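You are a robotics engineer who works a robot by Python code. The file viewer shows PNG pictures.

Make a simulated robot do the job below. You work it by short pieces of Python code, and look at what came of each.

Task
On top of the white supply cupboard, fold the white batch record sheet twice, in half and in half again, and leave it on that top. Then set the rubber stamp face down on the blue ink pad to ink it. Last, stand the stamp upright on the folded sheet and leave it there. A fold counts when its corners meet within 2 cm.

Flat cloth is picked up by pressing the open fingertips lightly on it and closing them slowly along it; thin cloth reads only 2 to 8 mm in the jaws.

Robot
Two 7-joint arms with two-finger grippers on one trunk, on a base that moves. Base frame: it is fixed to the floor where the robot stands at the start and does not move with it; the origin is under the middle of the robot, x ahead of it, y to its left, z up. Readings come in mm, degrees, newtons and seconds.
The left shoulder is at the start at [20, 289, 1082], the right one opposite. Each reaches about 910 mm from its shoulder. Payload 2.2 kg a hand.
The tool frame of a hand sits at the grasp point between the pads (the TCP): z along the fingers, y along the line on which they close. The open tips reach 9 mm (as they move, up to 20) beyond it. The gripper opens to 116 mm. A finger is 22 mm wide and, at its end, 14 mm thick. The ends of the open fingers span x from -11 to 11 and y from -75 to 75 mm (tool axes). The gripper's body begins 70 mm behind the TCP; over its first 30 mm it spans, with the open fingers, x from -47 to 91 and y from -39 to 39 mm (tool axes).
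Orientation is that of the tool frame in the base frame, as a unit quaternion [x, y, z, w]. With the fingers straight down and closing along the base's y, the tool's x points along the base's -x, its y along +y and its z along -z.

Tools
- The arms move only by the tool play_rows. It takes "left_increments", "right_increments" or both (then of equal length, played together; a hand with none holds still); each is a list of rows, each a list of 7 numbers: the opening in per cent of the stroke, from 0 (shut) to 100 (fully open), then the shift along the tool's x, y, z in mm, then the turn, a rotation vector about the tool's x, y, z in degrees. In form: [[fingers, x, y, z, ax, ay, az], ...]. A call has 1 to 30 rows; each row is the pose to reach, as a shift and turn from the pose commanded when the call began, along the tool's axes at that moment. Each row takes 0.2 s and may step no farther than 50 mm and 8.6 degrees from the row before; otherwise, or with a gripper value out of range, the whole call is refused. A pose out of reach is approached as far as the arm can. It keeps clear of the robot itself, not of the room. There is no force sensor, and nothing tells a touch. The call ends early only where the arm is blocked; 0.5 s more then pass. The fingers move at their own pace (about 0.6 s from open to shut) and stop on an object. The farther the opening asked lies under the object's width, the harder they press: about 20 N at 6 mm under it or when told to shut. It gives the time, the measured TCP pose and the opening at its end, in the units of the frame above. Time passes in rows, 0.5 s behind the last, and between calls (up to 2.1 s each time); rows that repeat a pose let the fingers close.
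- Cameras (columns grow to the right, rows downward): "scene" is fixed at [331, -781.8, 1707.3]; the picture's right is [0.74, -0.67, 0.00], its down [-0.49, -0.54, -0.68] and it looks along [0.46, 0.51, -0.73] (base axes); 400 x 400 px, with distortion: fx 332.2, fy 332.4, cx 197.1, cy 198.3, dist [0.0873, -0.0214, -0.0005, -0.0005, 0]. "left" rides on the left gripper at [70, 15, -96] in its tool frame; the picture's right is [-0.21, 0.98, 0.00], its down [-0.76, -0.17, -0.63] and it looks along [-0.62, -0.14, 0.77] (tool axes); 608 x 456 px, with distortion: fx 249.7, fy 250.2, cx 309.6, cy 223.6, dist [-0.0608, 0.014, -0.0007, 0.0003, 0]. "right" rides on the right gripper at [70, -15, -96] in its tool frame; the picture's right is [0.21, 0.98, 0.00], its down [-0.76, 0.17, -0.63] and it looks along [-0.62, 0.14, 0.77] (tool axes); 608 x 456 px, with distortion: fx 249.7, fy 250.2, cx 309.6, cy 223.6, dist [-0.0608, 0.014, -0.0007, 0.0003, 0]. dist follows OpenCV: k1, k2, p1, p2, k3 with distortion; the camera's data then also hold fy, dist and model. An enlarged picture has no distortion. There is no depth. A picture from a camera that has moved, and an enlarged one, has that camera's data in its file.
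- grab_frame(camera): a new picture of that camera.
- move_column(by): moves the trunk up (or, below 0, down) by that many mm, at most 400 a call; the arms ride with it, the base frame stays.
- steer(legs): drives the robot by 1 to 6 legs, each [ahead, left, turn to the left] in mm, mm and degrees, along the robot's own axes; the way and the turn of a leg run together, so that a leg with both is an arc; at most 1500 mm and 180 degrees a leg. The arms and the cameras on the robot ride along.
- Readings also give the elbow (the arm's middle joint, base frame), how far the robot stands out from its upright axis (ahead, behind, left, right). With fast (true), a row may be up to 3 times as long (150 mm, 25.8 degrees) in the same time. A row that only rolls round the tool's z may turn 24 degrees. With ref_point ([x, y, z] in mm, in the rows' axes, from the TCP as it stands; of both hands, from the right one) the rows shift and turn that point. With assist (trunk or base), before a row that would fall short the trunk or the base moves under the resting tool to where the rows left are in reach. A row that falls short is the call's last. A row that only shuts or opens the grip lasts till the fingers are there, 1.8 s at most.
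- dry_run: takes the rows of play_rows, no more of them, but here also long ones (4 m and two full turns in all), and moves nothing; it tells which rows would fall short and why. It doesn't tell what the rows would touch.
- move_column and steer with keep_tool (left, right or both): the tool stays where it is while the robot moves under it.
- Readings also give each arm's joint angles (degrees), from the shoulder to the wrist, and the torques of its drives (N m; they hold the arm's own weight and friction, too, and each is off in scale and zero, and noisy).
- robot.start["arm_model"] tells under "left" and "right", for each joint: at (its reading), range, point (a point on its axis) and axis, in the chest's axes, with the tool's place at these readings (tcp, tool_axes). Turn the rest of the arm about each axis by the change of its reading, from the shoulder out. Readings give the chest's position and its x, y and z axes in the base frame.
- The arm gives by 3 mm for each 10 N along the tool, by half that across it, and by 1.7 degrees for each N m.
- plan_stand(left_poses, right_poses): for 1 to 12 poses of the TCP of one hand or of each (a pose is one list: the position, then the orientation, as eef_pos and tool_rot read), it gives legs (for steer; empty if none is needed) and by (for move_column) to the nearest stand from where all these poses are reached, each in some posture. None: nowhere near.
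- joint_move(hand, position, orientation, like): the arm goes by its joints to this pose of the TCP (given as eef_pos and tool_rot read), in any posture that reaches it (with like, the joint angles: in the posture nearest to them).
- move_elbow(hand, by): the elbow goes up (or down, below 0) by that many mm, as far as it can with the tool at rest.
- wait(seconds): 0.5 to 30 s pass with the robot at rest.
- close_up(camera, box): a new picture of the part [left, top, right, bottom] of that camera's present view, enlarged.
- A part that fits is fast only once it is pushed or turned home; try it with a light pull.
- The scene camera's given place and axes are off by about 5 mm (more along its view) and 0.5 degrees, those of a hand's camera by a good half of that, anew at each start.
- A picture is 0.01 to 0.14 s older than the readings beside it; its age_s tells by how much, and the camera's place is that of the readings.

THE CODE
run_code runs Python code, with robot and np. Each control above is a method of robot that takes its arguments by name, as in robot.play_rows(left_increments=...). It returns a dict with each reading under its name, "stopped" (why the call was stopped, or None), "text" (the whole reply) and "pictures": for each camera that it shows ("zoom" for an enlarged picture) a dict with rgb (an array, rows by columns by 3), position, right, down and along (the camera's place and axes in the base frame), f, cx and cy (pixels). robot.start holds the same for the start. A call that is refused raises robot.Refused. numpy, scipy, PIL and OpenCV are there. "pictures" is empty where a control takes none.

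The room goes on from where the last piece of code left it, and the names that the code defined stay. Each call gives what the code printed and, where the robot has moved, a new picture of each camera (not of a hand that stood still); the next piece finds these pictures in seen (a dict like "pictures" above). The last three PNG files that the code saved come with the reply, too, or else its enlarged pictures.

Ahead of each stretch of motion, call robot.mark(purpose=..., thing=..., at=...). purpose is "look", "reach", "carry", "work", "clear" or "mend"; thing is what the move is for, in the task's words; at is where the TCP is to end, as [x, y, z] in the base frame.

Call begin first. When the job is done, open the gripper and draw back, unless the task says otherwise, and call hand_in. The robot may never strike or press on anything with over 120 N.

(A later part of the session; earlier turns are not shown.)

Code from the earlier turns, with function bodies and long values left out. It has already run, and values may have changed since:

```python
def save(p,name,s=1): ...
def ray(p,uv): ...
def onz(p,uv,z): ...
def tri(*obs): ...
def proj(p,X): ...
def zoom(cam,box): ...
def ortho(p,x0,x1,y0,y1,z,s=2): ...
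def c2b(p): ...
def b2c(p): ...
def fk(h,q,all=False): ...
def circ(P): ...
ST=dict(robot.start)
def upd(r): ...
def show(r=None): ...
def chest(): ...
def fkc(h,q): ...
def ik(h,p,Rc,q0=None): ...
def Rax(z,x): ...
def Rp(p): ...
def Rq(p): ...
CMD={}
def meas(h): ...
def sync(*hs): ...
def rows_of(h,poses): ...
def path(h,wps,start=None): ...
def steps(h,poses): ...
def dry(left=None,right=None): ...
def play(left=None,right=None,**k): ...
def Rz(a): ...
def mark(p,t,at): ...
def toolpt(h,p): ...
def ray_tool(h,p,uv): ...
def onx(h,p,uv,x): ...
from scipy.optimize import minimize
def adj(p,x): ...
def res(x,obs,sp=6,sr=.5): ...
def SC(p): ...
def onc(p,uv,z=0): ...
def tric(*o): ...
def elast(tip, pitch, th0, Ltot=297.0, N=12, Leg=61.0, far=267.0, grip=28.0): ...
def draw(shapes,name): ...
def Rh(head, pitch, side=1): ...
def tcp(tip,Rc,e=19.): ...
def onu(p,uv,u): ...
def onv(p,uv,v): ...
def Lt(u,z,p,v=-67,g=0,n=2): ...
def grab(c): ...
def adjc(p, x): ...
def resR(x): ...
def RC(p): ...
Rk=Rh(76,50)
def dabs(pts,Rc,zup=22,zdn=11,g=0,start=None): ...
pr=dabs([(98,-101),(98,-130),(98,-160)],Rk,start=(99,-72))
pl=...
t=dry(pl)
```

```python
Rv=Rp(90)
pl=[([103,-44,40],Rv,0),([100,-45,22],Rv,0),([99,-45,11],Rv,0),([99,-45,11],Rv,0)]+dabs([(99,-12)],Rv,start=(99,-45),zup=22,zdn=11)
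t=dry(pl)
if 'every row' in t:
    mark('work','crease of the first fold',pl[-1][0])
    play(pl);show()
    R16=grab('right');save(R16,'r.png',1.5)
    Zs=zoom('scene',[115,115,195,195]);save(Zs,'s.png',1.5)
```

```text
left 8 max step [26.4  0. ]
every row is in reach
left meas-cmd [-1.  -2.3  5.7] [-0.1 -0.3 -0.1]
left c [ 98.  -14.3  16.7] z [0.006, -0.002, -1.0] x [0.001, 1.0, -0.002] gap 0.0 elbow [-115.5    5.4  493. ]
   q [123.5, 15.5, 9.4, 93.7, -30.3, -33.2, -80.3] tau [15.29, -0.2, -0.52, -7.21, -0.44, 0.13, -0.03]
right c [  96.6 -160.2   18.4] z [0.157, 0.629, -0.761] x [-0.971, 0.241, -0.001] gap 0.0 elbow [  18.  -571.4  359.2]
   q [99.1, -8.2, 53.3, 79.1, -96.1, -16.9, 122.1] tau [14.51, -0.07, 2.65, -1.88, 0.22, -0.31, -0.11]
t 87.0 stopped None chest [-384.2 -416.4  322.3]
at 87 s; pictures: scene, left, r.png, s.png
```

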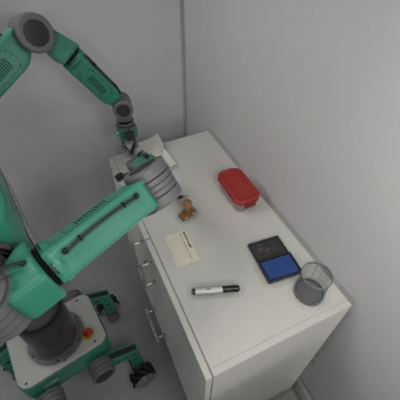

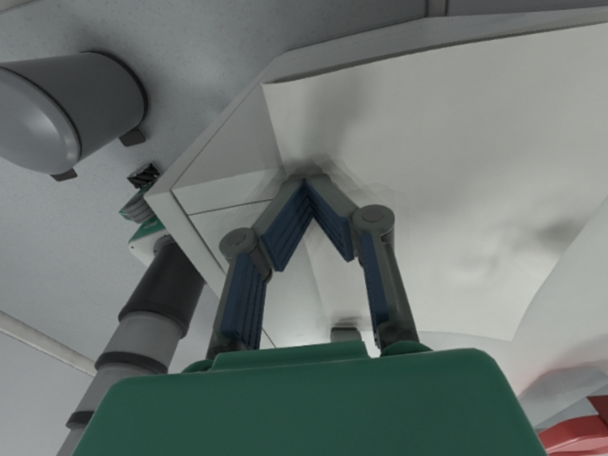

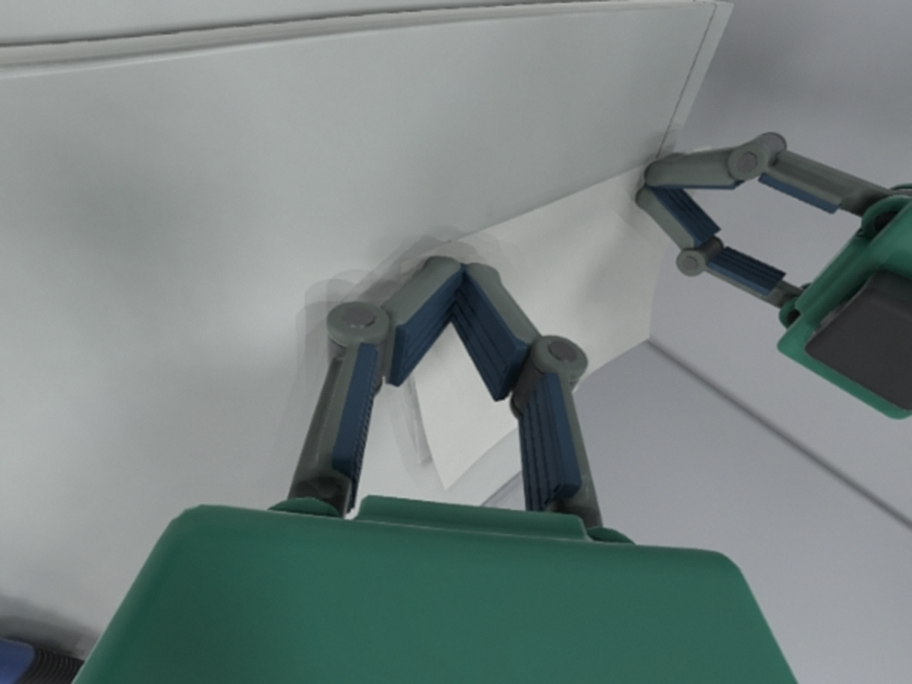

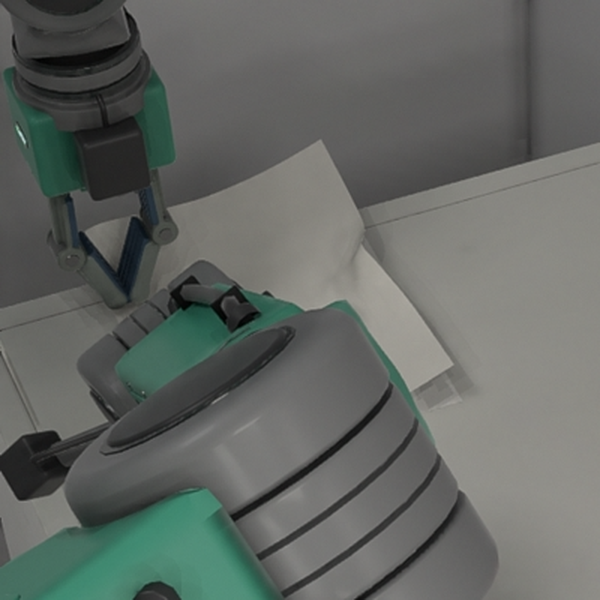

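```python
L16=seen['left']
print('top right corner',tric((L16,(512,341)),(RC(R16),(296.5,326)),(SC(Zs),(301.5,244))))
print('top left corner',tric((RC(R16),(433,226)),(SC(Zs),(214,93))))
print('bottom right corner',onc(SC(Zs),(306,265)),onc(L16,(503,318)))
print('crease left end',tric((L16,(261,83)),(SC(Zs),(57,157))),onv(L16,(261,83),39))
Zt=zoom('left',[400,180,608,380]);Zv=zoom('right',[250,200,460,350])
```

```text
top right corner (array([ 228.5, -170.3,   25.6]), [1.6, 1.0, 1.5])
top left corner (array([233. ,  31.2,  32.2]), [0.1, 0.1])
bottom right corner [ 231.  -167.3    0. ] [ 241.3 -183.7    0. ]
crease left end (array([92.2, 40.7,  4. ]), [1.6, 1.6]) [ 87.2  39.  -13.3]
at 87 s; pictures: 127_zoom.png, 128_zoom.png
```

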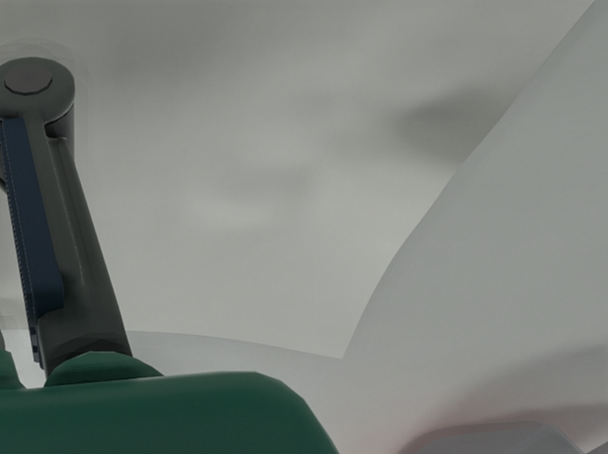

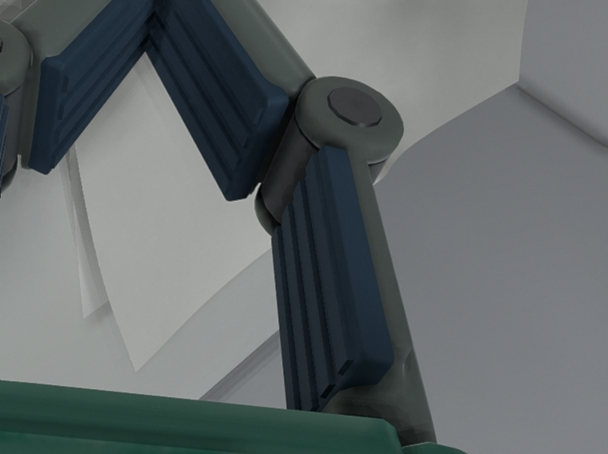

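```python
pl=path('left',[(2,[103,-16,42],Rv,0),(4,[195,-58,58],Rv,0),(2,[216,-66,36],Rv,0),(2,[220,-66,18],Rv,0),(2,[220,-66,11],Rv,0)])
t=dry(pl)
if 'every row' in t:
    mark('work','smooth the first fold of the batch record sheet',pl[-1][0])
    play(pl);show()
    R17=grab('right');save(R17,'r.png',1.5)
    Zs=zoom('scene',[115,115,195,195]);save(Zs,'s.png',1.5)
```

```text
left 12 max step [32.6  0. ]
every row is in reach
left meas-cmd [-1.1  1.1  6.7] [-0.  -0.3 -0.2]
left c [218.9 -64.9  17.7] z [0.004, -0.001, -1.0] x [0.003, 1.0, -0.001] gap 0.0 elbow [-64.5 -48.5 413.3]
   q [109.2, 6.8, 17.9, 61.3, -24.8, -51.1, -82.8] tau [18.3, -0.14, 2.51, -8.65, -0.02, 0.64, 0.02]
right c [  96.5 -160.4   18.4] z [0.157, 0.629, -0.761] x [-0.971, 0.241, -0.001] gap 0.0 elbow [  14.7 -574.5  364.4]
   q [99.2, -8.1, 53.2, 79.4, -96.7, -16.8, 122.8] tau [14.38, -0.37, 2.52, -1.64, 0.24, -0.2, -0.13]
t 89.9 stopped None chest [-383.6 -415.6  322.8]
at 90 s; pictures: scene, left, r.png, s.png
```

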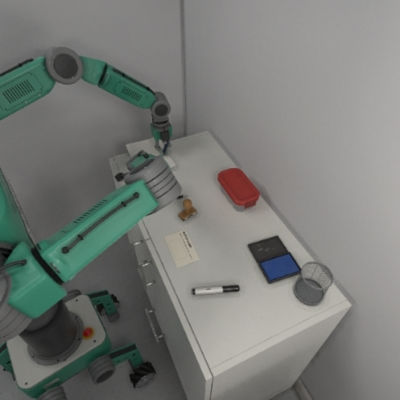

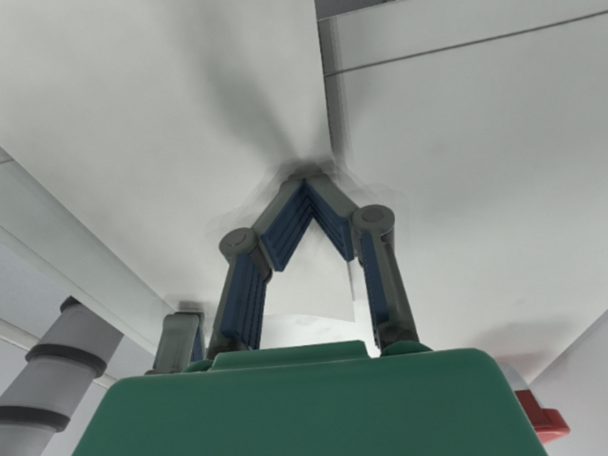

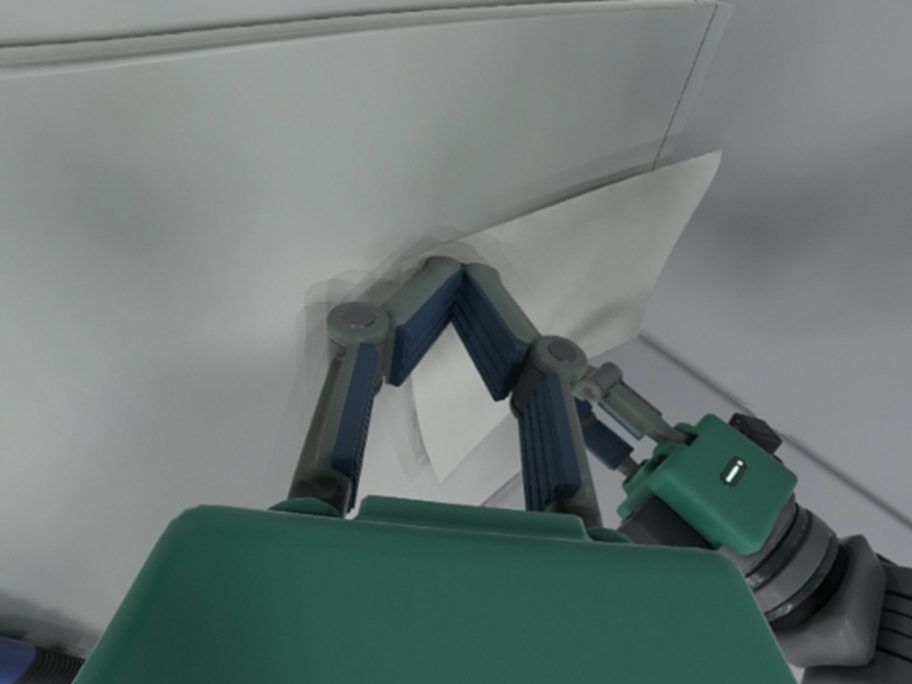

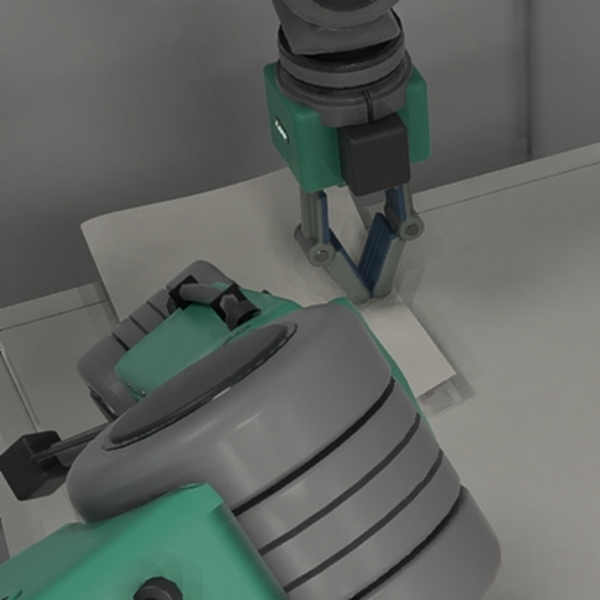

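```python
L17=seen['left']
Zt=zoom('left',[250,270,400,350]);Zv=zoom('right',[250,210,370,340])
print('top right corner',tric((L17,(354,322)),(RC(R17),(293,321)),(SC(Zs),(304,249))))
print('top left corner',onv(RC(R17),(426,223),37))
print('right edge profile',[onv(RC(R17),u,-169) for u in [(274,250),(277,275),(283,298),(293,321)]])
print('left edge profile',[onv(SC(Zs),u,39) for u in [(55,146),(80,139),(110,134),(140,127),(165,119),(190,111)]])
```

```text
top right corner (array([ 229.2, -170.6,   19.7]), [0.4, 0.5, 0.6])
top left corner [241.3  37.   21.5]
right edge profile [array([ 147.6, -169. ,   -1.2]), array([ 181.6, -169. ,   -2. ]), array([ 214. , -169. ,    2.9]), array([ 239.7, -169. ,   16.3])]
left edge profile [array([93.5, 39. , 16.3]), array([115.1,  39. ,  16.5]), array([141. ,  39. ,  13.3]), array([167.4,  39. ,  12.2]), array([190. ,  39. ,  13.4]), array([212.7,  39. ,  14.6])]
at 90 s; pictures: 134_zoom.png, 135_zoom.png
```

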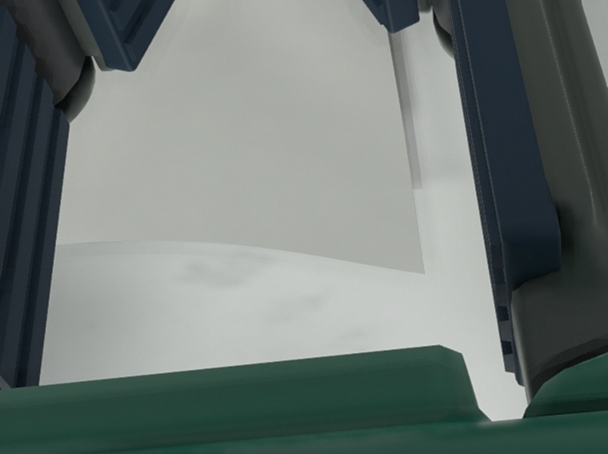

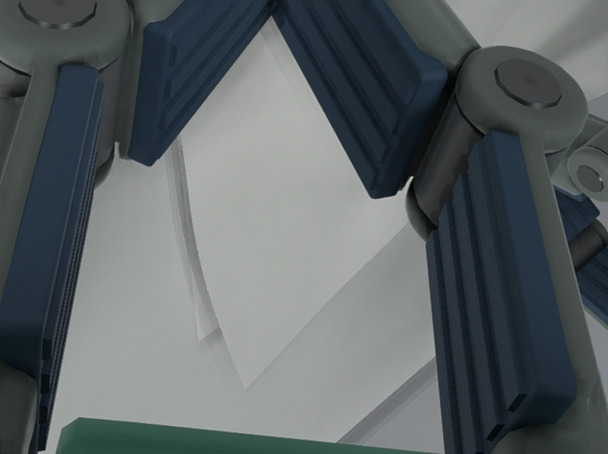

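```python
def elast2(pt,ang,th0,Ltot=210.,N=21,nb=2,Leg=61.,hold=3):
    # far edge at 0, chain runs toward -u; the point nb links from the free edge is held at pt; ang None = free to turn
    l=Ltot/N;D=Leg**3
    def pts(a): return np.vstack([[0,0],np.c_[-l*np.cumsum(np.cos(a)),l*np.cumsum(np.sin(a))]])
    def E(a):
        P=pts(a);e=D/l*np.sum(np.diff(a)**2)/2+l*P[:,1].sum()+300*np.sum(np.minimum(P[:,1],0)**2)+300*np.sum(P[1:hold,1]**2)+300*np.sum((P[N-nb]-pt)**2)
        if ang is not None: e+=5*D/l*(a[N-nb]-np.radians(ang))**2
        return e/1e4
    s=minimize(E,th0,method='BFGS');P=pts(s.x);F=-600*(P[N-nb]-np.array(pt))/Ltot
    a=s.x[N-nb];t=np.array([-np.cos(a),np.sin(a)]);n=np.array([-np.sin(a),-np.cos(a)])*-1
    return s.x,P,F,np.degrees(a),F@t,F@n
t=np.zeros(21);sh=[];keep={}
for pt,an in [((-188,8),25),((-180,35),45),((-160,62),70),((-130,82),95),((-100,88),112),((-70,80),122),((-50,65),122),((-37,50),122),((-27,35),122),((-22,20),122),((-19,7),122)]:
    t,P,F,a,ft,fn=elast2(np.array(pt),an,t);sh.append(P);keep[pt]=t;k=np.degrees(np.diff(t))
    t2,P2,F2,a2,ft2,fn2=elast2(np.array(pt),None,t);k2=np.degrees(np.diff(t2))
    print(pt,an,'clamped: F',np.round(F,2).tolist(),'deg/10mm max,min',round(k.max()),round(k.min()),'| free: angle',round(a2),'Ft,Fn',round(ft2,2),round(fn2,2),round(k2.max()),round(k2.min()))
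draw([P+[230,0] for P in sh],'o.png')
t=np.zeros(11)
```

```text
(-188, 8) 25 clamped: F [2.47, -0.34] deg/10mm max,min 7 0 | free: angle 16 Ft,Fn -3.01 0.66 5 -1
(-180, 35) 45 clamped: F [0.35, 0.21] deg/10mm max,min 6 0 | free: angle 40 Ft,Fn -0.38 0.51 6 -1
(-160, 62) 70 clamped: F [0.39, 0.16] deg/10mm max,min 9 0 | free: angle 67 Ft,Fn -0.06 0.47 9 0
(-130, 82) 95 clamped: F [0.42, 0.05] deg/10mm max,min 12 0 | free: angle 95 Ft,Fn 0.09 0.41 12 0
(-100, 88) 112 clamped: F [0.47, -0.16] deg/10mm max,min 16 -3 | free: angle 120 Ft,Fn 0.14 0.36 15 0
(-70, 80) 122 clamped: F [0.48, -0.57] deg/10mm max,min 22 -10 | free: angle 149 Ft,Fn 0.14 0.35 19 0
(-50, 65) 122 clamped: F [0.36, -1.01] deg/10mm max,min 28 -18 | free: angle 174 Ft,Fn 0.15 0.38 22 0
(-37, 50) 122 clamped: F [0.15, -1.3] deg/10mm max,min 33 -24 | free: angle 193 Ft,Fn 0.15 0.4 25 0
(-27, 35) 122 clamped: F [-0.1, -1.47] deg/10mm max,min 37 -29 | free: angle 210 Ft,Fn 0.17 0.41 26 0
(-22, 20) 122 clamped: F [-0.4, -1.6] deg/10mm max,min 40 -34 | free: angle 226 Ft,Fn 0.2 0.43 28 0
(-19, 7) 122 clamped: F [-0.68, -1.64] deg/10mm max,min 42 -37 | free: angle 206 Ft,Fn 0.55 1.85 33 -10
at 90 s; pictures: o.png
```

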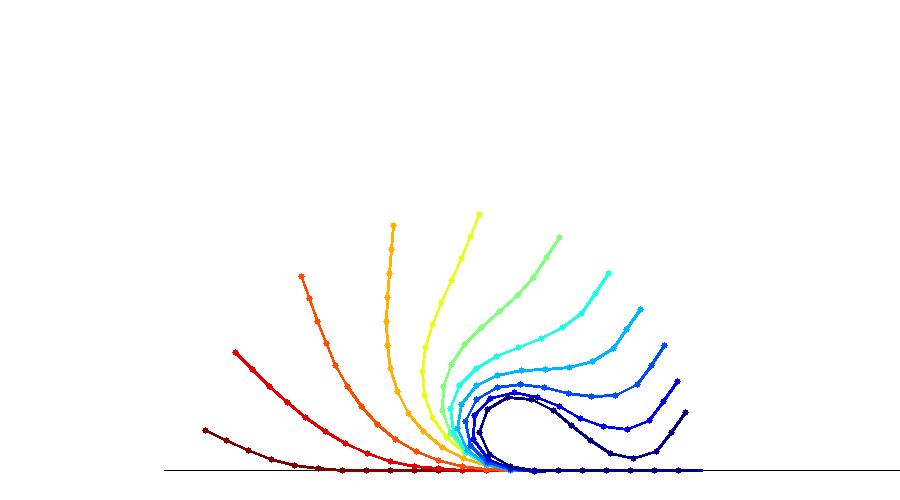

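```python
Rn=Rz(90)@Rv
pl=path('left',[(2,[214,-66,48],Rz(10)@Rv,10),(7,[120,-58,58],Rz(68)@Rv,55),(3,[103,-56,34],Rn,60),(2,[103,-56,18],Rn,60),(1,[103,-56,11.5],Rn,60)])
pr=path('right',[(2,[98,-164,34],Rk,0),(4,[125,-215,70],Rh(78,50),0),(4,[165,-228,66],Rh(80,50),0),(5,[165,-228,66],Rh(80,50),0)])
t=dry(pl,pr)
if 'every row' in t:
    mark('reach','crease of the batch record sheet, to turn it',pl[-1][0])
    play(pl,pr);show()
    Zs=zoom('scene',[115,115,195,195]);save(Zs,'s.png',1.5)
```

```text
left 15 max step [23.4  8.3]
right 15 max step [20.7  0.5]
every row is in reach
left meas-cmd [-0.4 -1.1  6.6] [-0.2 -0.   0.3]
right meas-cmd [-3.6  0.   2. ] [ 0.1 -0.1  0. ]
left c [102.6 -57.1  18.1] z [0.001, -0.004, -1.0] x [-1.0, -0.005, -0.001] gap 59.3 elbow [-94.7 -94.  502.5]
   q [125.0, -1.5, -1.1, 94.5, 3.6, -30.3, -10.6] tau [13.12, 0.81, -0.03, -6.45, 0.05, 0.4, -0.02]
right c [ 161.4 -228.    68. ] z [0.112, 0.635, -0.764] x [-0.985, 0.173, -0.001] gap 0.0 elbow [  38.6 -660.9  350.6]
   q [97.4, 6.4, 64.5, 79.4, -73.7, -27.3, 84.5] tau [20.39, -0.07, 6.33, -2.21, 0.08, 0.9, -0.1]
t 94.3 stopped None chest [-382.3 -416.7  317.1]
at 94 s; pictures: scene, right, left, s.png
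```

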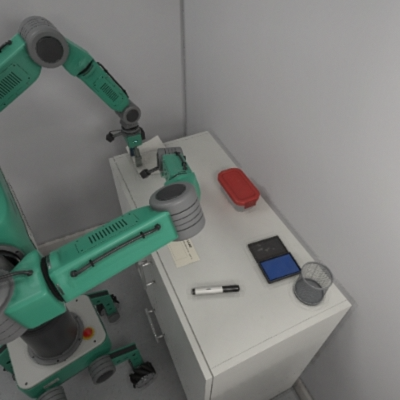

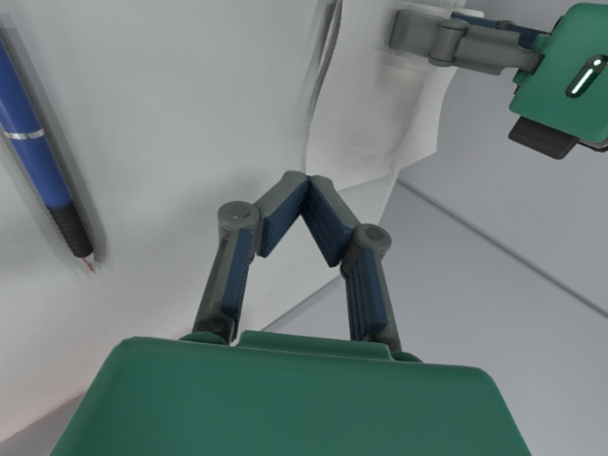

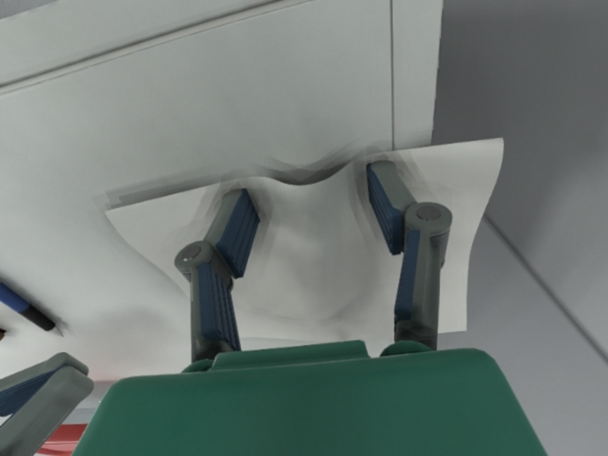

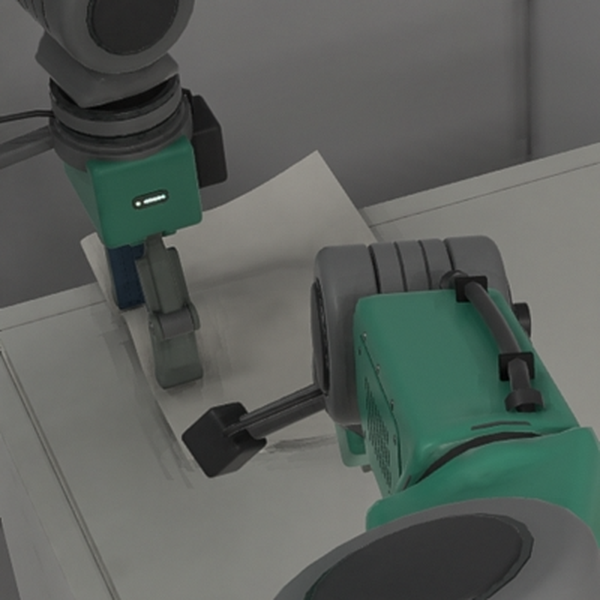

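```python
mark('mend','crease of the batch record sheet',[103,-56,14])
play([([103,-56,14],Rn,65),([103,-56,14],Rn,65)]);show()
L18=grab('left');save(L18,'l.png',1.5)
```

```text
left meas-cmd [-0.3 -0.3  2.5] [-0.1 -0.   0.2]
left c [102.7 -56.3  16.5] z [0.0, -0.002, -1.0] x [-1.0, -0.003, -0.0] gap 73.7 elbow [-96.6 -93.1 502.9]
   q [125.2, -1.5, -1.0, 95.0, 3.5, -29.8, -10.7] tau [19.12, 0.87, -0.17, -6.15, 0.07, 0.08, 0.06]
right c [ 163.2 -227.2   67.6] z [0.11, 0.636, -0.763] x [-0.985, 0.173, 0.001] gap 0.0 elbow [  37.1 -661.   354. ]
   q [97.5, 6.4, 64.5, 79.5, -73.7, -27.3, 84.6] tau [20.34, -0.09, 6.15, -2.22, 0.01, 0.96, -0.05]
t 94.8 stopped None chest [-382.3 -415.4  317.7]
at 95 s; pictures: scene, left, l.png
```

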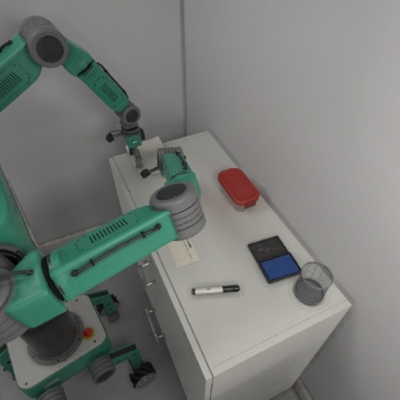

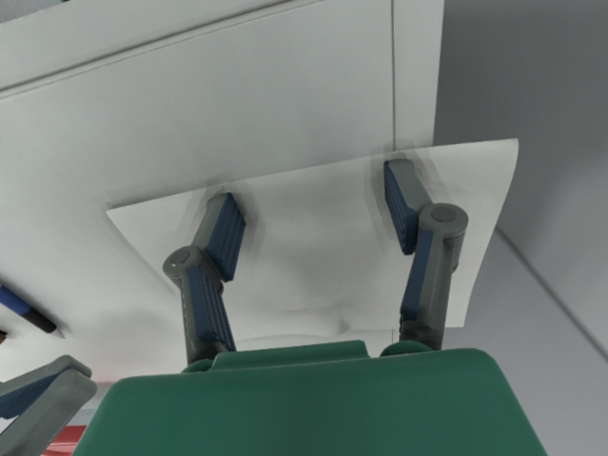

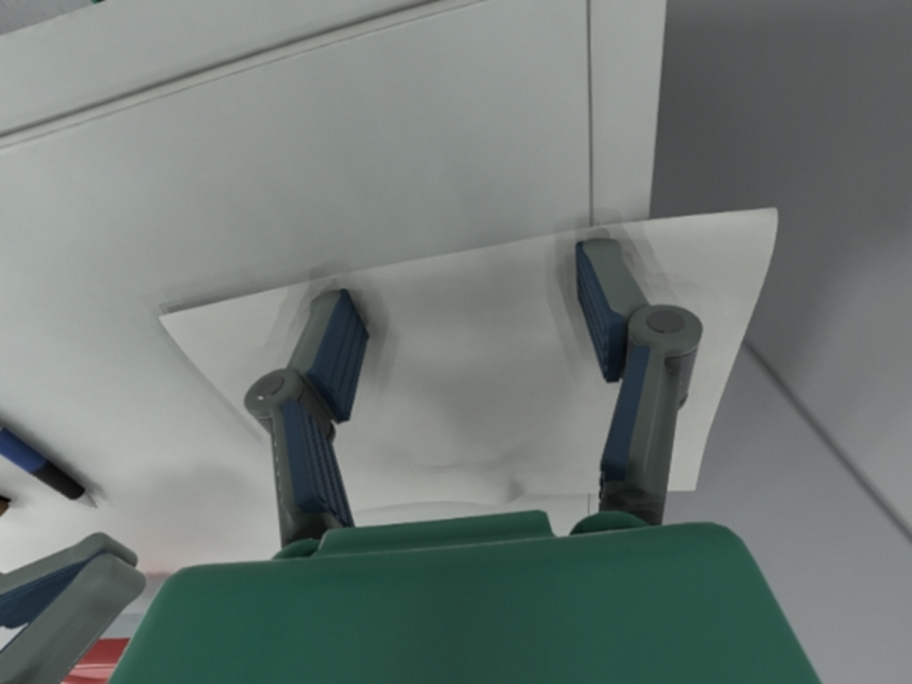

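```python
A=onc(L18,(106,211),2);B=onc(L18,(518,139),0);print(A,B,np.linalg.norm(A-B),[onc(L18,u,1) for u in [(220,183),(300,169),(400,151)]])
R18=grab('right');print('far corners',onv(L18,(464,326),44),onv(RC(R18),(437,152),44))
save(R18,'r.png',1.5)
```

```text
[  86.6 -174.9    2. ] [92.2 43.7  0. ] 218.65048497479668 [array([  84.9, -102.6,    1. ]), array([ 86.1, -60.5,   1. ]), array([ 86.8, -12.2,   1. ])]
far corners [255.9  44.    7.1] [237.3  44.   20.6]
at 95 s; pictures: r.png
```

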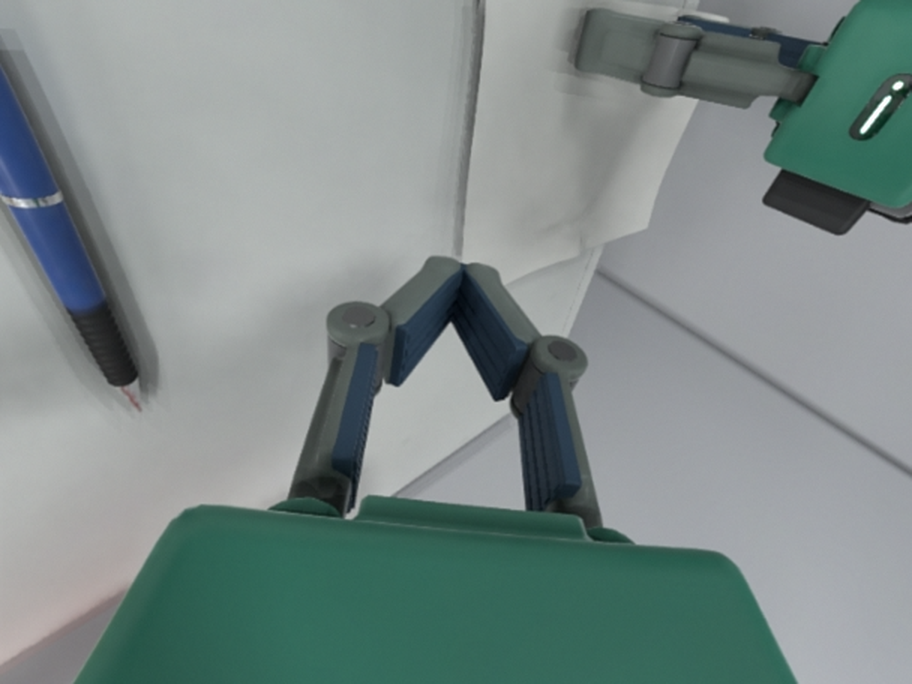

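```python
p0=np.array([103,-56,13.]);p1=np.array([85,-83,13.])
ss=[0.03,0.09,0.17,0.26,0.35,0.44,0.53,0.62,0.71,0.80,0.89,0.96,1.0]
pl=[(p0+(p1-p0)*s,Rz(-88.8*s)@Rn,65) for s in ss]
t=dry(pl)
if 'every row' in t:
    mark('carry','folded batch record sheet, a quarter turn',p1)
    play(pl);show()
    R19=grab('right');save(R19,'r.png',1.5)
    Zs=zoom('scene',[100,130,180,210]);save(Zs,'s.png',1.5)
```

```text
left 13 max step [2.9 8. ]
every row is in reach
left meas-cmd [ 0.2 -1.2  4.1] [-0.2 -0.1  0.3]
left c [ 85.2 -84.2  17.1] z [0.002, -0.004, -1.0] x [-0.027, 1.0, -0.004] gap 74.2 elbow [-109.8  -32.5  504.5]
   q [125.4, 9.3, 13.0, 99.6, -32.3, -30.6, -68.1] tau [18.22, 0.43, 2.3, -5.45, -0.12, -0.01, 0.04]
right c [ 163.2 -227.2   67.7] z [0.11, 0.636, -0.763] x [-0.985, 0.173, 0.001] gap 0.0 elbow [  35.7 -657.3  350.1]
   q [97.5, 6.4, 64.4, 79.5, -73.8, -27.2, 84.6] tau [19.81, -0.45, 6.41, -2.28, 0.1, 0.9, -0.11]
t 97.9 stopped None chest [-382.3 -415.2  317.8]
at 98 s; pictures: scene, left, r.png, s.png
```

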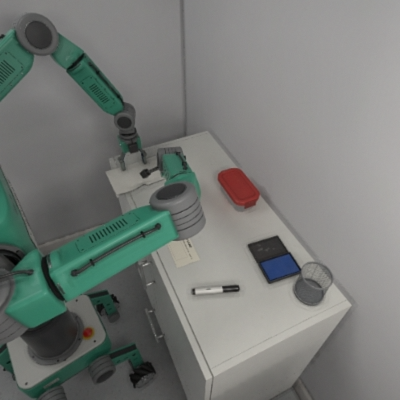

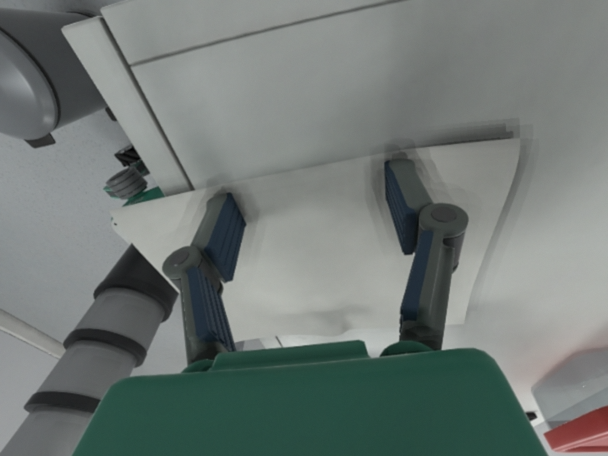

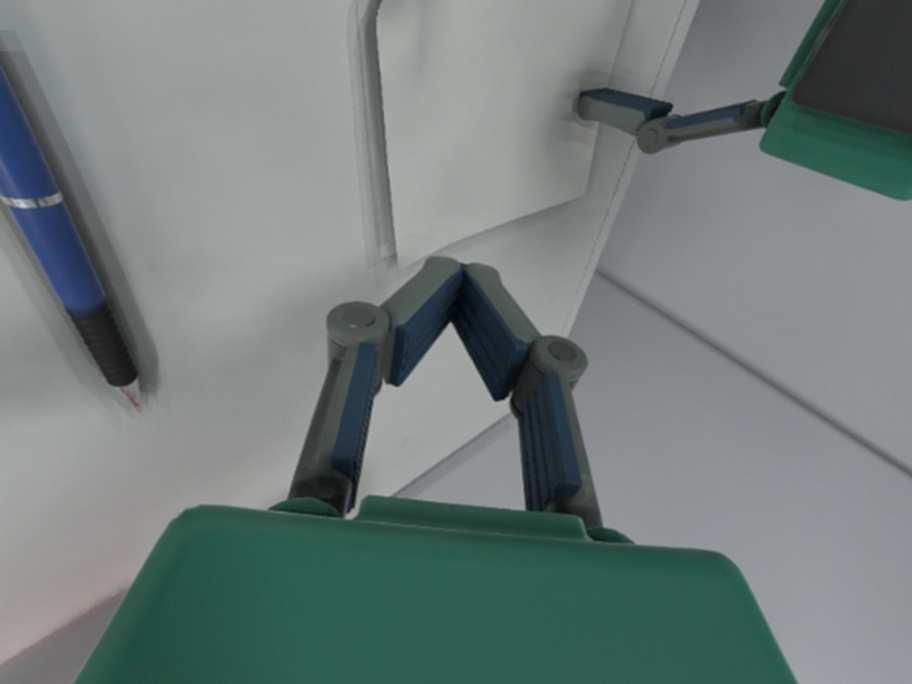

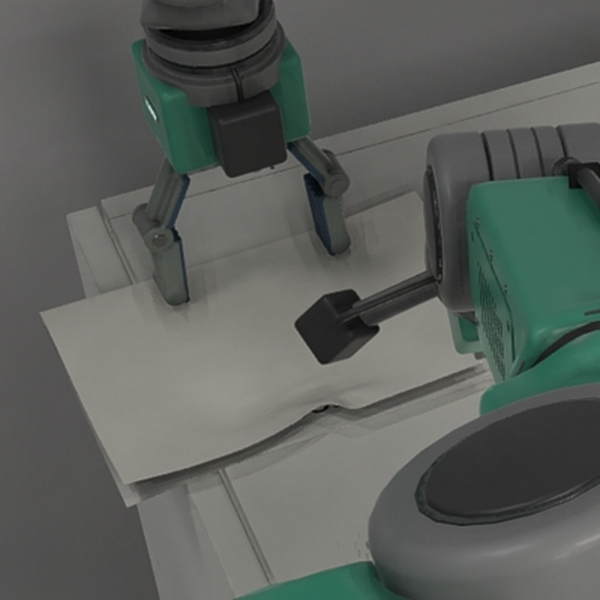

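```python
L19=seen['left']
print('near-left (crease)',tric((L19,(110,211)),(SC(Zs),(27,209))))
print('far-left (crease)',tric((L19,(520,139)),(SC(Zs),(277,127.5)),(RC(R19),(391,131))))
print('far-right top',tric((L19,(464,324)),(RC(R19),(266,179))),'bottom',onc(RC(R19),(260,170)))
print('near-right top',onu(SC(Zs),(83,322),-28),'bottom',onu(SC(Zs),(85,337),-28))
print('ridge',onv(SC(Zs),(213,269),-214),onv(SC(Zs),(213,281),-215))
Zs2=zoom('scene',[105,175,165,210])
```

```text
near-left (crease) (array([-27.6, -73.7,   3. ]), [1.2, 1.2])
far-left (crease) (array([182.9, -70.5,   9. ]), [2.1, 1.6, 3.7])
far-right top (array([ 182.7, -216.2,   16.9]), [0.7, 0.7]) bottom [ 187.9 -210.8    0. ]
near-right top [ -28.  -255.5   48.9] bottom [ -28.  -247.1   25.5]
ridge [  77.5 -214.    18.8] [  75.9 -215.     7.8]
at 98 s; pictures: 149_zoom.png
```

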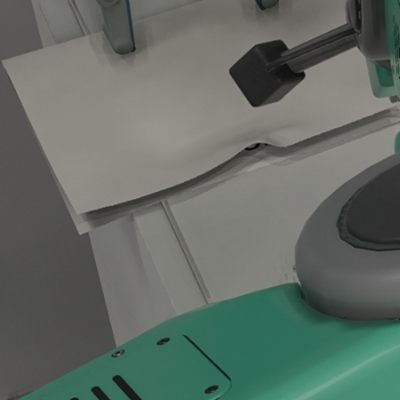

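```python
vg=-128
g2=tcp([-1,vg,1],Rp(30),16)
pl=path('left',[(2,[84,-88,44],Rp(87),80),(2,[50,-108,64],Rp(73),100),(2,[6,-122,48],Rp(57),100),(2,[-9,vg,17],Rp(43),95),(2,g2+[-1,0,-1],Rp(30),70)])
Rw=Rh(87,49)
pr=path('right',[(6,[186,-210,50],Rw,0),(4,[186,-210,46],Rw,0)])
sh_=fkc('left',ST['left_joint angles'])[2][1];print(sh_)
for p,Rc,g in pl:
    hw=64*g/100
    print(p,round(np.linalg.norm(p-208*Rc[:,2]-sh_)),'lower tip',p+8*Rc[:,2]-hw*Rc[:,1],'upper',p+8*Rc[:,2]+hw*Rc[:,1])
t=dry(pl,pr)
q=None
for u,z,pt in [(-1,1,30),(4,33,47),(24,60,70),(54,80,95),(84,86,112),(116,76,120),(116,76,124),(150,40,105),(175,5,90)]:
    q,e,el=ik('left',tcp([u,vg,z],Rp(pt),16),Rp(pt),q);print(u,z,pt,q,round(e,1),el)
```

```text
[-409.1 -127.4  318.6]
[ 84.7 -84.5  30. ] 497 lower tip [ 38.6 -85.   20.8] upper [131.3 -84.   23.2]
[ 84. -88.  44.] 488 lower tip [ 33.3 -88.   33.3] upper [135.5 -88.   38.7]
[ 71.6 -96.9  57. ] 449 lower tip [ 16.2 -96.9  39.2] upper [129.7 -96.9  59.2]
[  50. -108.   64.] 403 lower tip [  -8.9 -108.    37.6] upper [ 113.5 -108.    75.1]
[  26.  -116.    58.6] 355 lower tip [ -28.6 -116.    24.3] upper [  87.4 -116.    78.4]
[   6. -122.   48.] 317 lower tip [ -43.3 -122.     6.4] upper [  64.  -122.    76.1]
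[  -3.1 -126.    31.6] 301 lower tip [ -45.8 -126.   -14.6] upper [  49.8 -126.    65.6]
[  -9. -128.   17.] 295 lower tip [ -44.6 -128.   -32.9] upper [  38.3 -128.    56. ]
[ -13.3 -128.    10.8] 294 lower tip [ -38.2 -128.   -36.4] upper [  24.6 -128.    48.4]
[ -15.9 -128.     8. ] 297 lower tip [ -31.3 -128.   -34.8] upper [  13.5 -128.    42.8]
left 10 max step [25.9  8. ]
right 10 max step [8.  1.2]
every row is in reach
-1 1 30 [111.3  -4.9   4.5 140.4  -0.7  89.1 -93.2] 0.0 [ -59.  -109.6  421.3]
4 33 47 [130.7  -3.9   6.7 142.    1.4  54.4 -93.5] 0.4 [-112.8 -111.9  531.7]
24 60 70 [142.9  -4.9   6.9 128.8   2.7   6.2 -92.7] 0.0 [-163.3 -126.3  588.9]
54 80 95 [137.7  -6.6   5.5 103.5   1.9 -38.8 -91.5] 0.0 [-139.2 -132.9  564.7]
84 86 112 [126.   -7.5   4.1  79.8   1.  -67.8 -90.7] 0.0 [ -95.  -131.2  505.1]
116 76 120 [114.4  -7.9   3.1  59.5   0.4 -84.6 -90.2] 0.0 [ -64.2 -128.7  438.9]
116 76 124 [111.   -8.    2.8  53.8   0.2 -91.  -90. ] 0.0 [ -57.7 -128.2  418.4]
150 40 105 [116.3  -7.9   3.3  66.4   0.5 -64.6 -90.2] 0.0 [ -68.3 -129.   450. ]
175 5 90 [117.8  -7.8   3.5  75.8   0.6 -41.7 -90.4] 0.0 [ -71.8 -129.2  458.8]
at 98 s; pictures: scene
```

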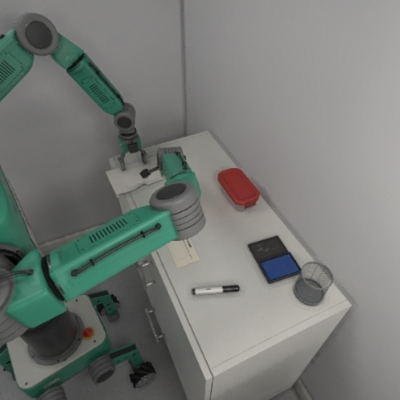

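```python
mark('reach','near edge of the folded batch record sheet',g2)
play(pl,pr);show()
Zs=zoom('scene',[85,140,175,230]);save(Zs,'s.png',1.5)
```

```text
left meas-cmd [-1.  -1.1  1.6] [-0.1  0.2  0. ]
right meas-cmd [-1.5 -0.6  1.9] [0.2 0.2 0. ]
left c [ -16.8 -129.1    9.6] z [0.865, -0.0, -0.502] x [-0.001, 1.0, -0.002] gap 79.7 elbow [ -60.3 -133.8  425.1]
   q [111.7, -8.8, 2.8, 141.5, 0.3, 90.3, -89.0] tau [15.13, 1.86, 0.21, 2.68, 0.05, 1.01, 0.04]
right c [ 184.5 -210.6   47.9] z [0.032, 0.658, -0.752] x [-0.999, 0.052, 0.003] gap 0.0 elbow [  36.4 -643.3  299.2]
   q [88.3, 4.0, 73.1, 66.5, -65.8, -35.1, 61.7] tau [20.9, -0.78, 5.99, -1.14, 0.17, 0.89, -0.05]
t 101.7 stopped None chest [-382.3 -416.1  317.9]
at 102 s; pictures: scene, right, left, s.png
```

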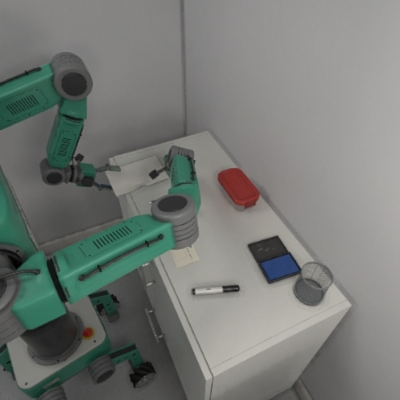

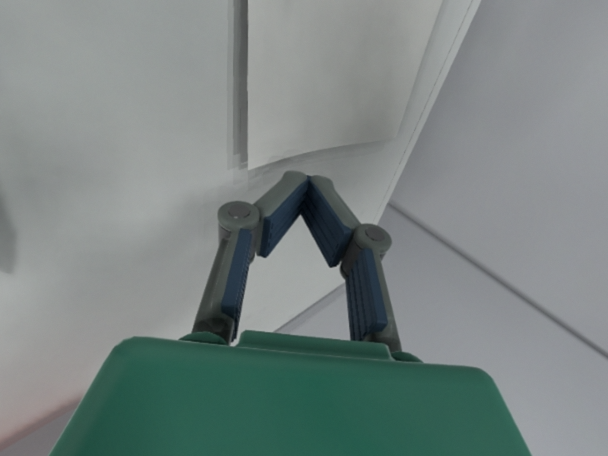

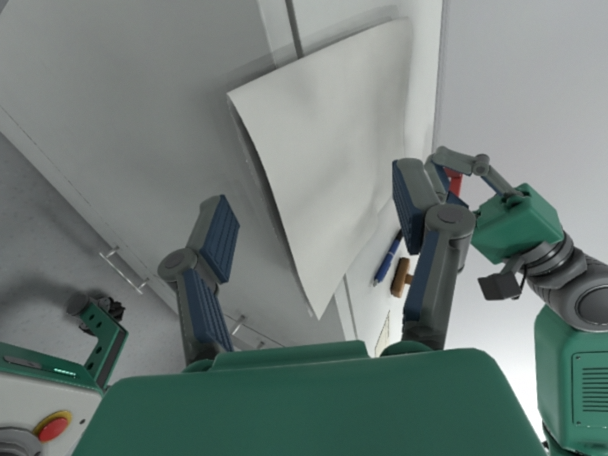

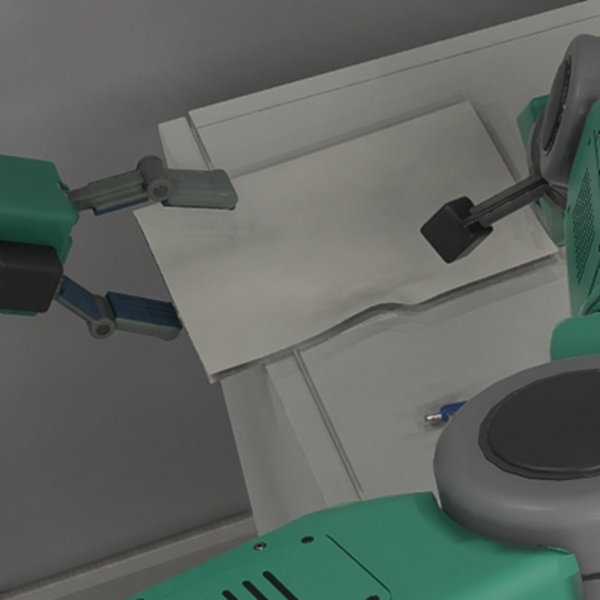

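```python
L20=seen['left'];R20=seen['right']
print('near-left',tric((L20,(227,93)),(SC(Zs),(89,141))))
print('near-right top',tric((L20,(319,320)),(SC(Zs),(139,250))),'bottom',tric((L20,(311,317)),(SC(Zs),(140,256))))
print('far-left',tric((L20,(411,18)),(SC(Zs),(313,67)),(RC(R20),(396,138))))
print('far-right top',tric((RC(R20),(248,170)),(SC(Zs),(372,168))),'bottom',onc(RC(R20),(239,155)),onc(SC(Zs),(374,176)))
Zv=zoom('right',[200,110,330,210])
```

```text
near-left (array([-27.9, -72. ,   0.5]), [0.6, 0.6])
near-right top (array([ -26. , -219.2,    2.9]), [0.4, 0.4]) bottom (array([ -26.3, -219.5,   -3.8]), [0.3, 0.3])
far-left (array([183.8, -72.7,  12.2]), [0.3, 1.8, 2.0])
far-right top (array([ 179.1, -222.6,   17.6]), [1.6, 1.6]) bottom [ 181.7 -216.9    0. ] [ 181.8 -216.8    0. ]
at 102 s; pictures: 155_zoom.png
```

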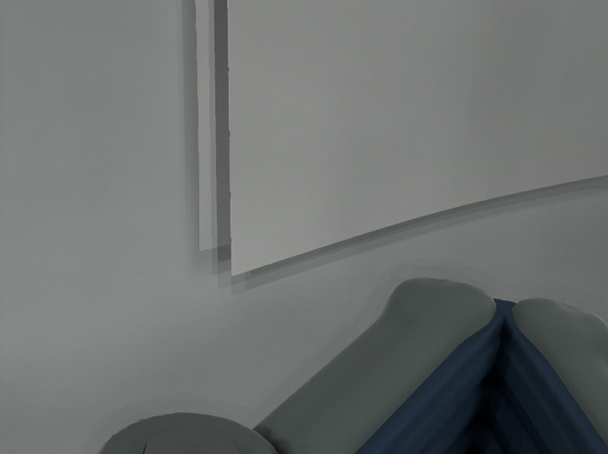

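```python
pa=CMD['left'][0].copy();pb=pa+[3,0,0]
pl=[(pa+(pb-pa)*s,Rp(30),g) for s,g in [(0.5,50),(1,30),(1,15),(1,5),(1,0),(1,0)]]
pr=[([184,-209,38],Rw,0),([182,-208.5,30],Rw,0),([181,-208.5,23],Rw,0),([181,-208.5,19],Rw,0),([181,-208.5,15],Rw,0),([181,-208.5,11.5],Rw,0)]
mark('reach','near edge and far corner of the folded batch record sheet',pb)
play(pl,pr);show()
Zs=zoom('scene',[85,140,175,230]);save(Zs,'s.png',1.5)
```

```text
left meas-cmd [-1.4 -0.3  2.4] [-0.1  0.2  0. ]
right meas-cmd [-1.2  0.1  6.6] [ 0.5 -0.  -0.1]
left c [ -14.2 -128.3   10.4] z [0.865, -0.0, -0.502] x [-0.001, 1.0, -0.002] gap 1.7 elbow [ -59.8 -131.   421.8]
   q [111.5, -8.0, 2.9, 140.8, -0.1, 89.6, -89.6] tau [14.92, 1.52, 0.67, 2.05, 0.0, 0.9, -0.01]
right c [ 179.8 -208.4   18.1] z [0.035, 0.661, -0.749] x [-0.999, 0.053, 0.0] gap 0.0 elbow [  33.9 -637.4  276. ]
   q [84.6, 3.4, 73.3, 65.3, -68.4, -33.3, 61.2] tau [16.16, -0.76, 3.68, -1.12, -0.02, -0.06, -0.13]
t 103.2 stopped None chest [-381.7 -416.5  319.1]
at 103 s; pictures: scene, right, left, s.png
```

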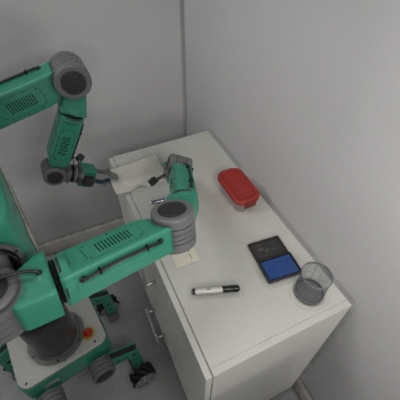

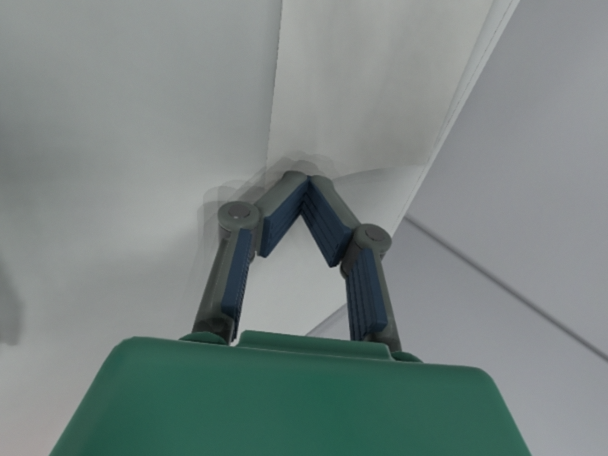

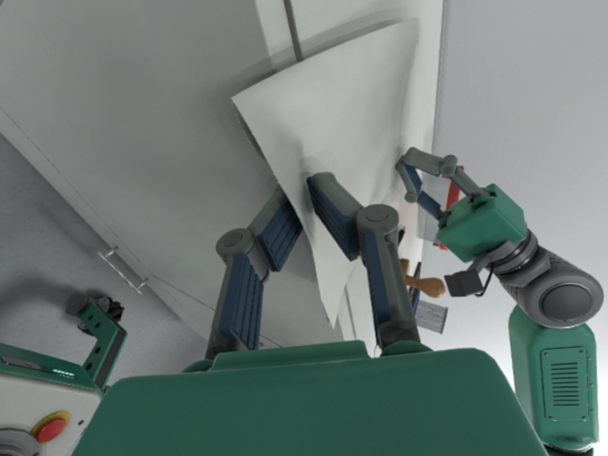

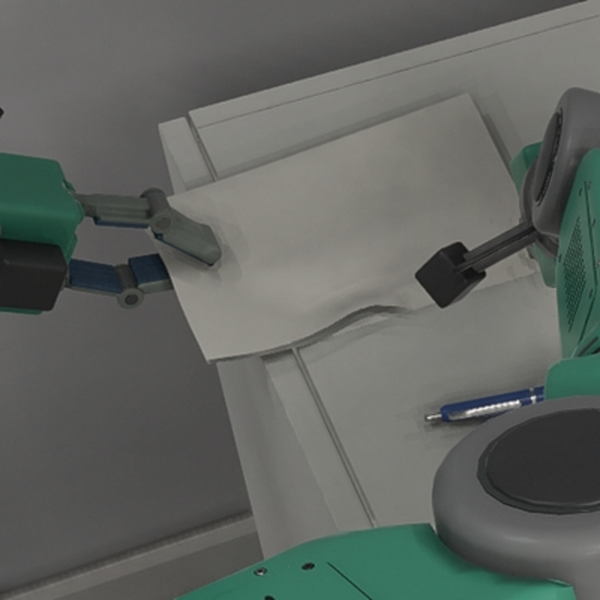

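```python
def Lt2(u,z,p,g=0,n=2,v=vg): return (n,tcp([u-0,v,z],Rp(p),14),Rp(p),g)
pl=path('left',[Lt2(11,30,48,n=3),Lt2(30,56,71,n=3),Lt2(58,74,95,n=3),Lt2(87,80,115,n=3),Lt2(112,74,130,n=3)])
t=dry(pl)
if 'every row' in t:
    mark('work','second fold of the batch record sheet',pl[-1][0])
    play(pl);show()
    R21=grab('right');save(R21,'r.png',1.5)
    Zs=zoom('scene',[105,125,195,215]);save(Zs,'s.png',1.5)
```

```text
left 15 max step [13.5  8. ]
every row is in reach
left meas-cmd [-0.3 -1.3  2.5] [0.  0.  0.1]
left c [ 120.7 -129.3   87.2] z [-0.643, -0.001, -0.766] x [-0.002, 1.0, 0.0] gap 2.0 elbow [ -51.3 -120.7  402.3]
   q [107.7, -6.9, 5.0, 49.3, -2.3, -98.1, -88.8] tau [23.58, 1.64, 0.48, -9.96, 0.02, -0.59, 0.03]
right c [ 179.9 -208.5   18.1] z [0.035, 0.661, -0.749] x [-0.999, 0.053, 0.0] gap 0.0 elbow [  32.6 -638.5  279. ]
   q [84.8, 3.5, 73.2, 65.6, -68.4, -33.3, 61.5] tau [16.33, -1.4, 3.44, -1.29, -0.1, 0.0, -0.13]
t 109.3 stopped None chest [-381.4 -417.1  318.4]
at 110 s; pictures: scene, left, r.png, s.png
```

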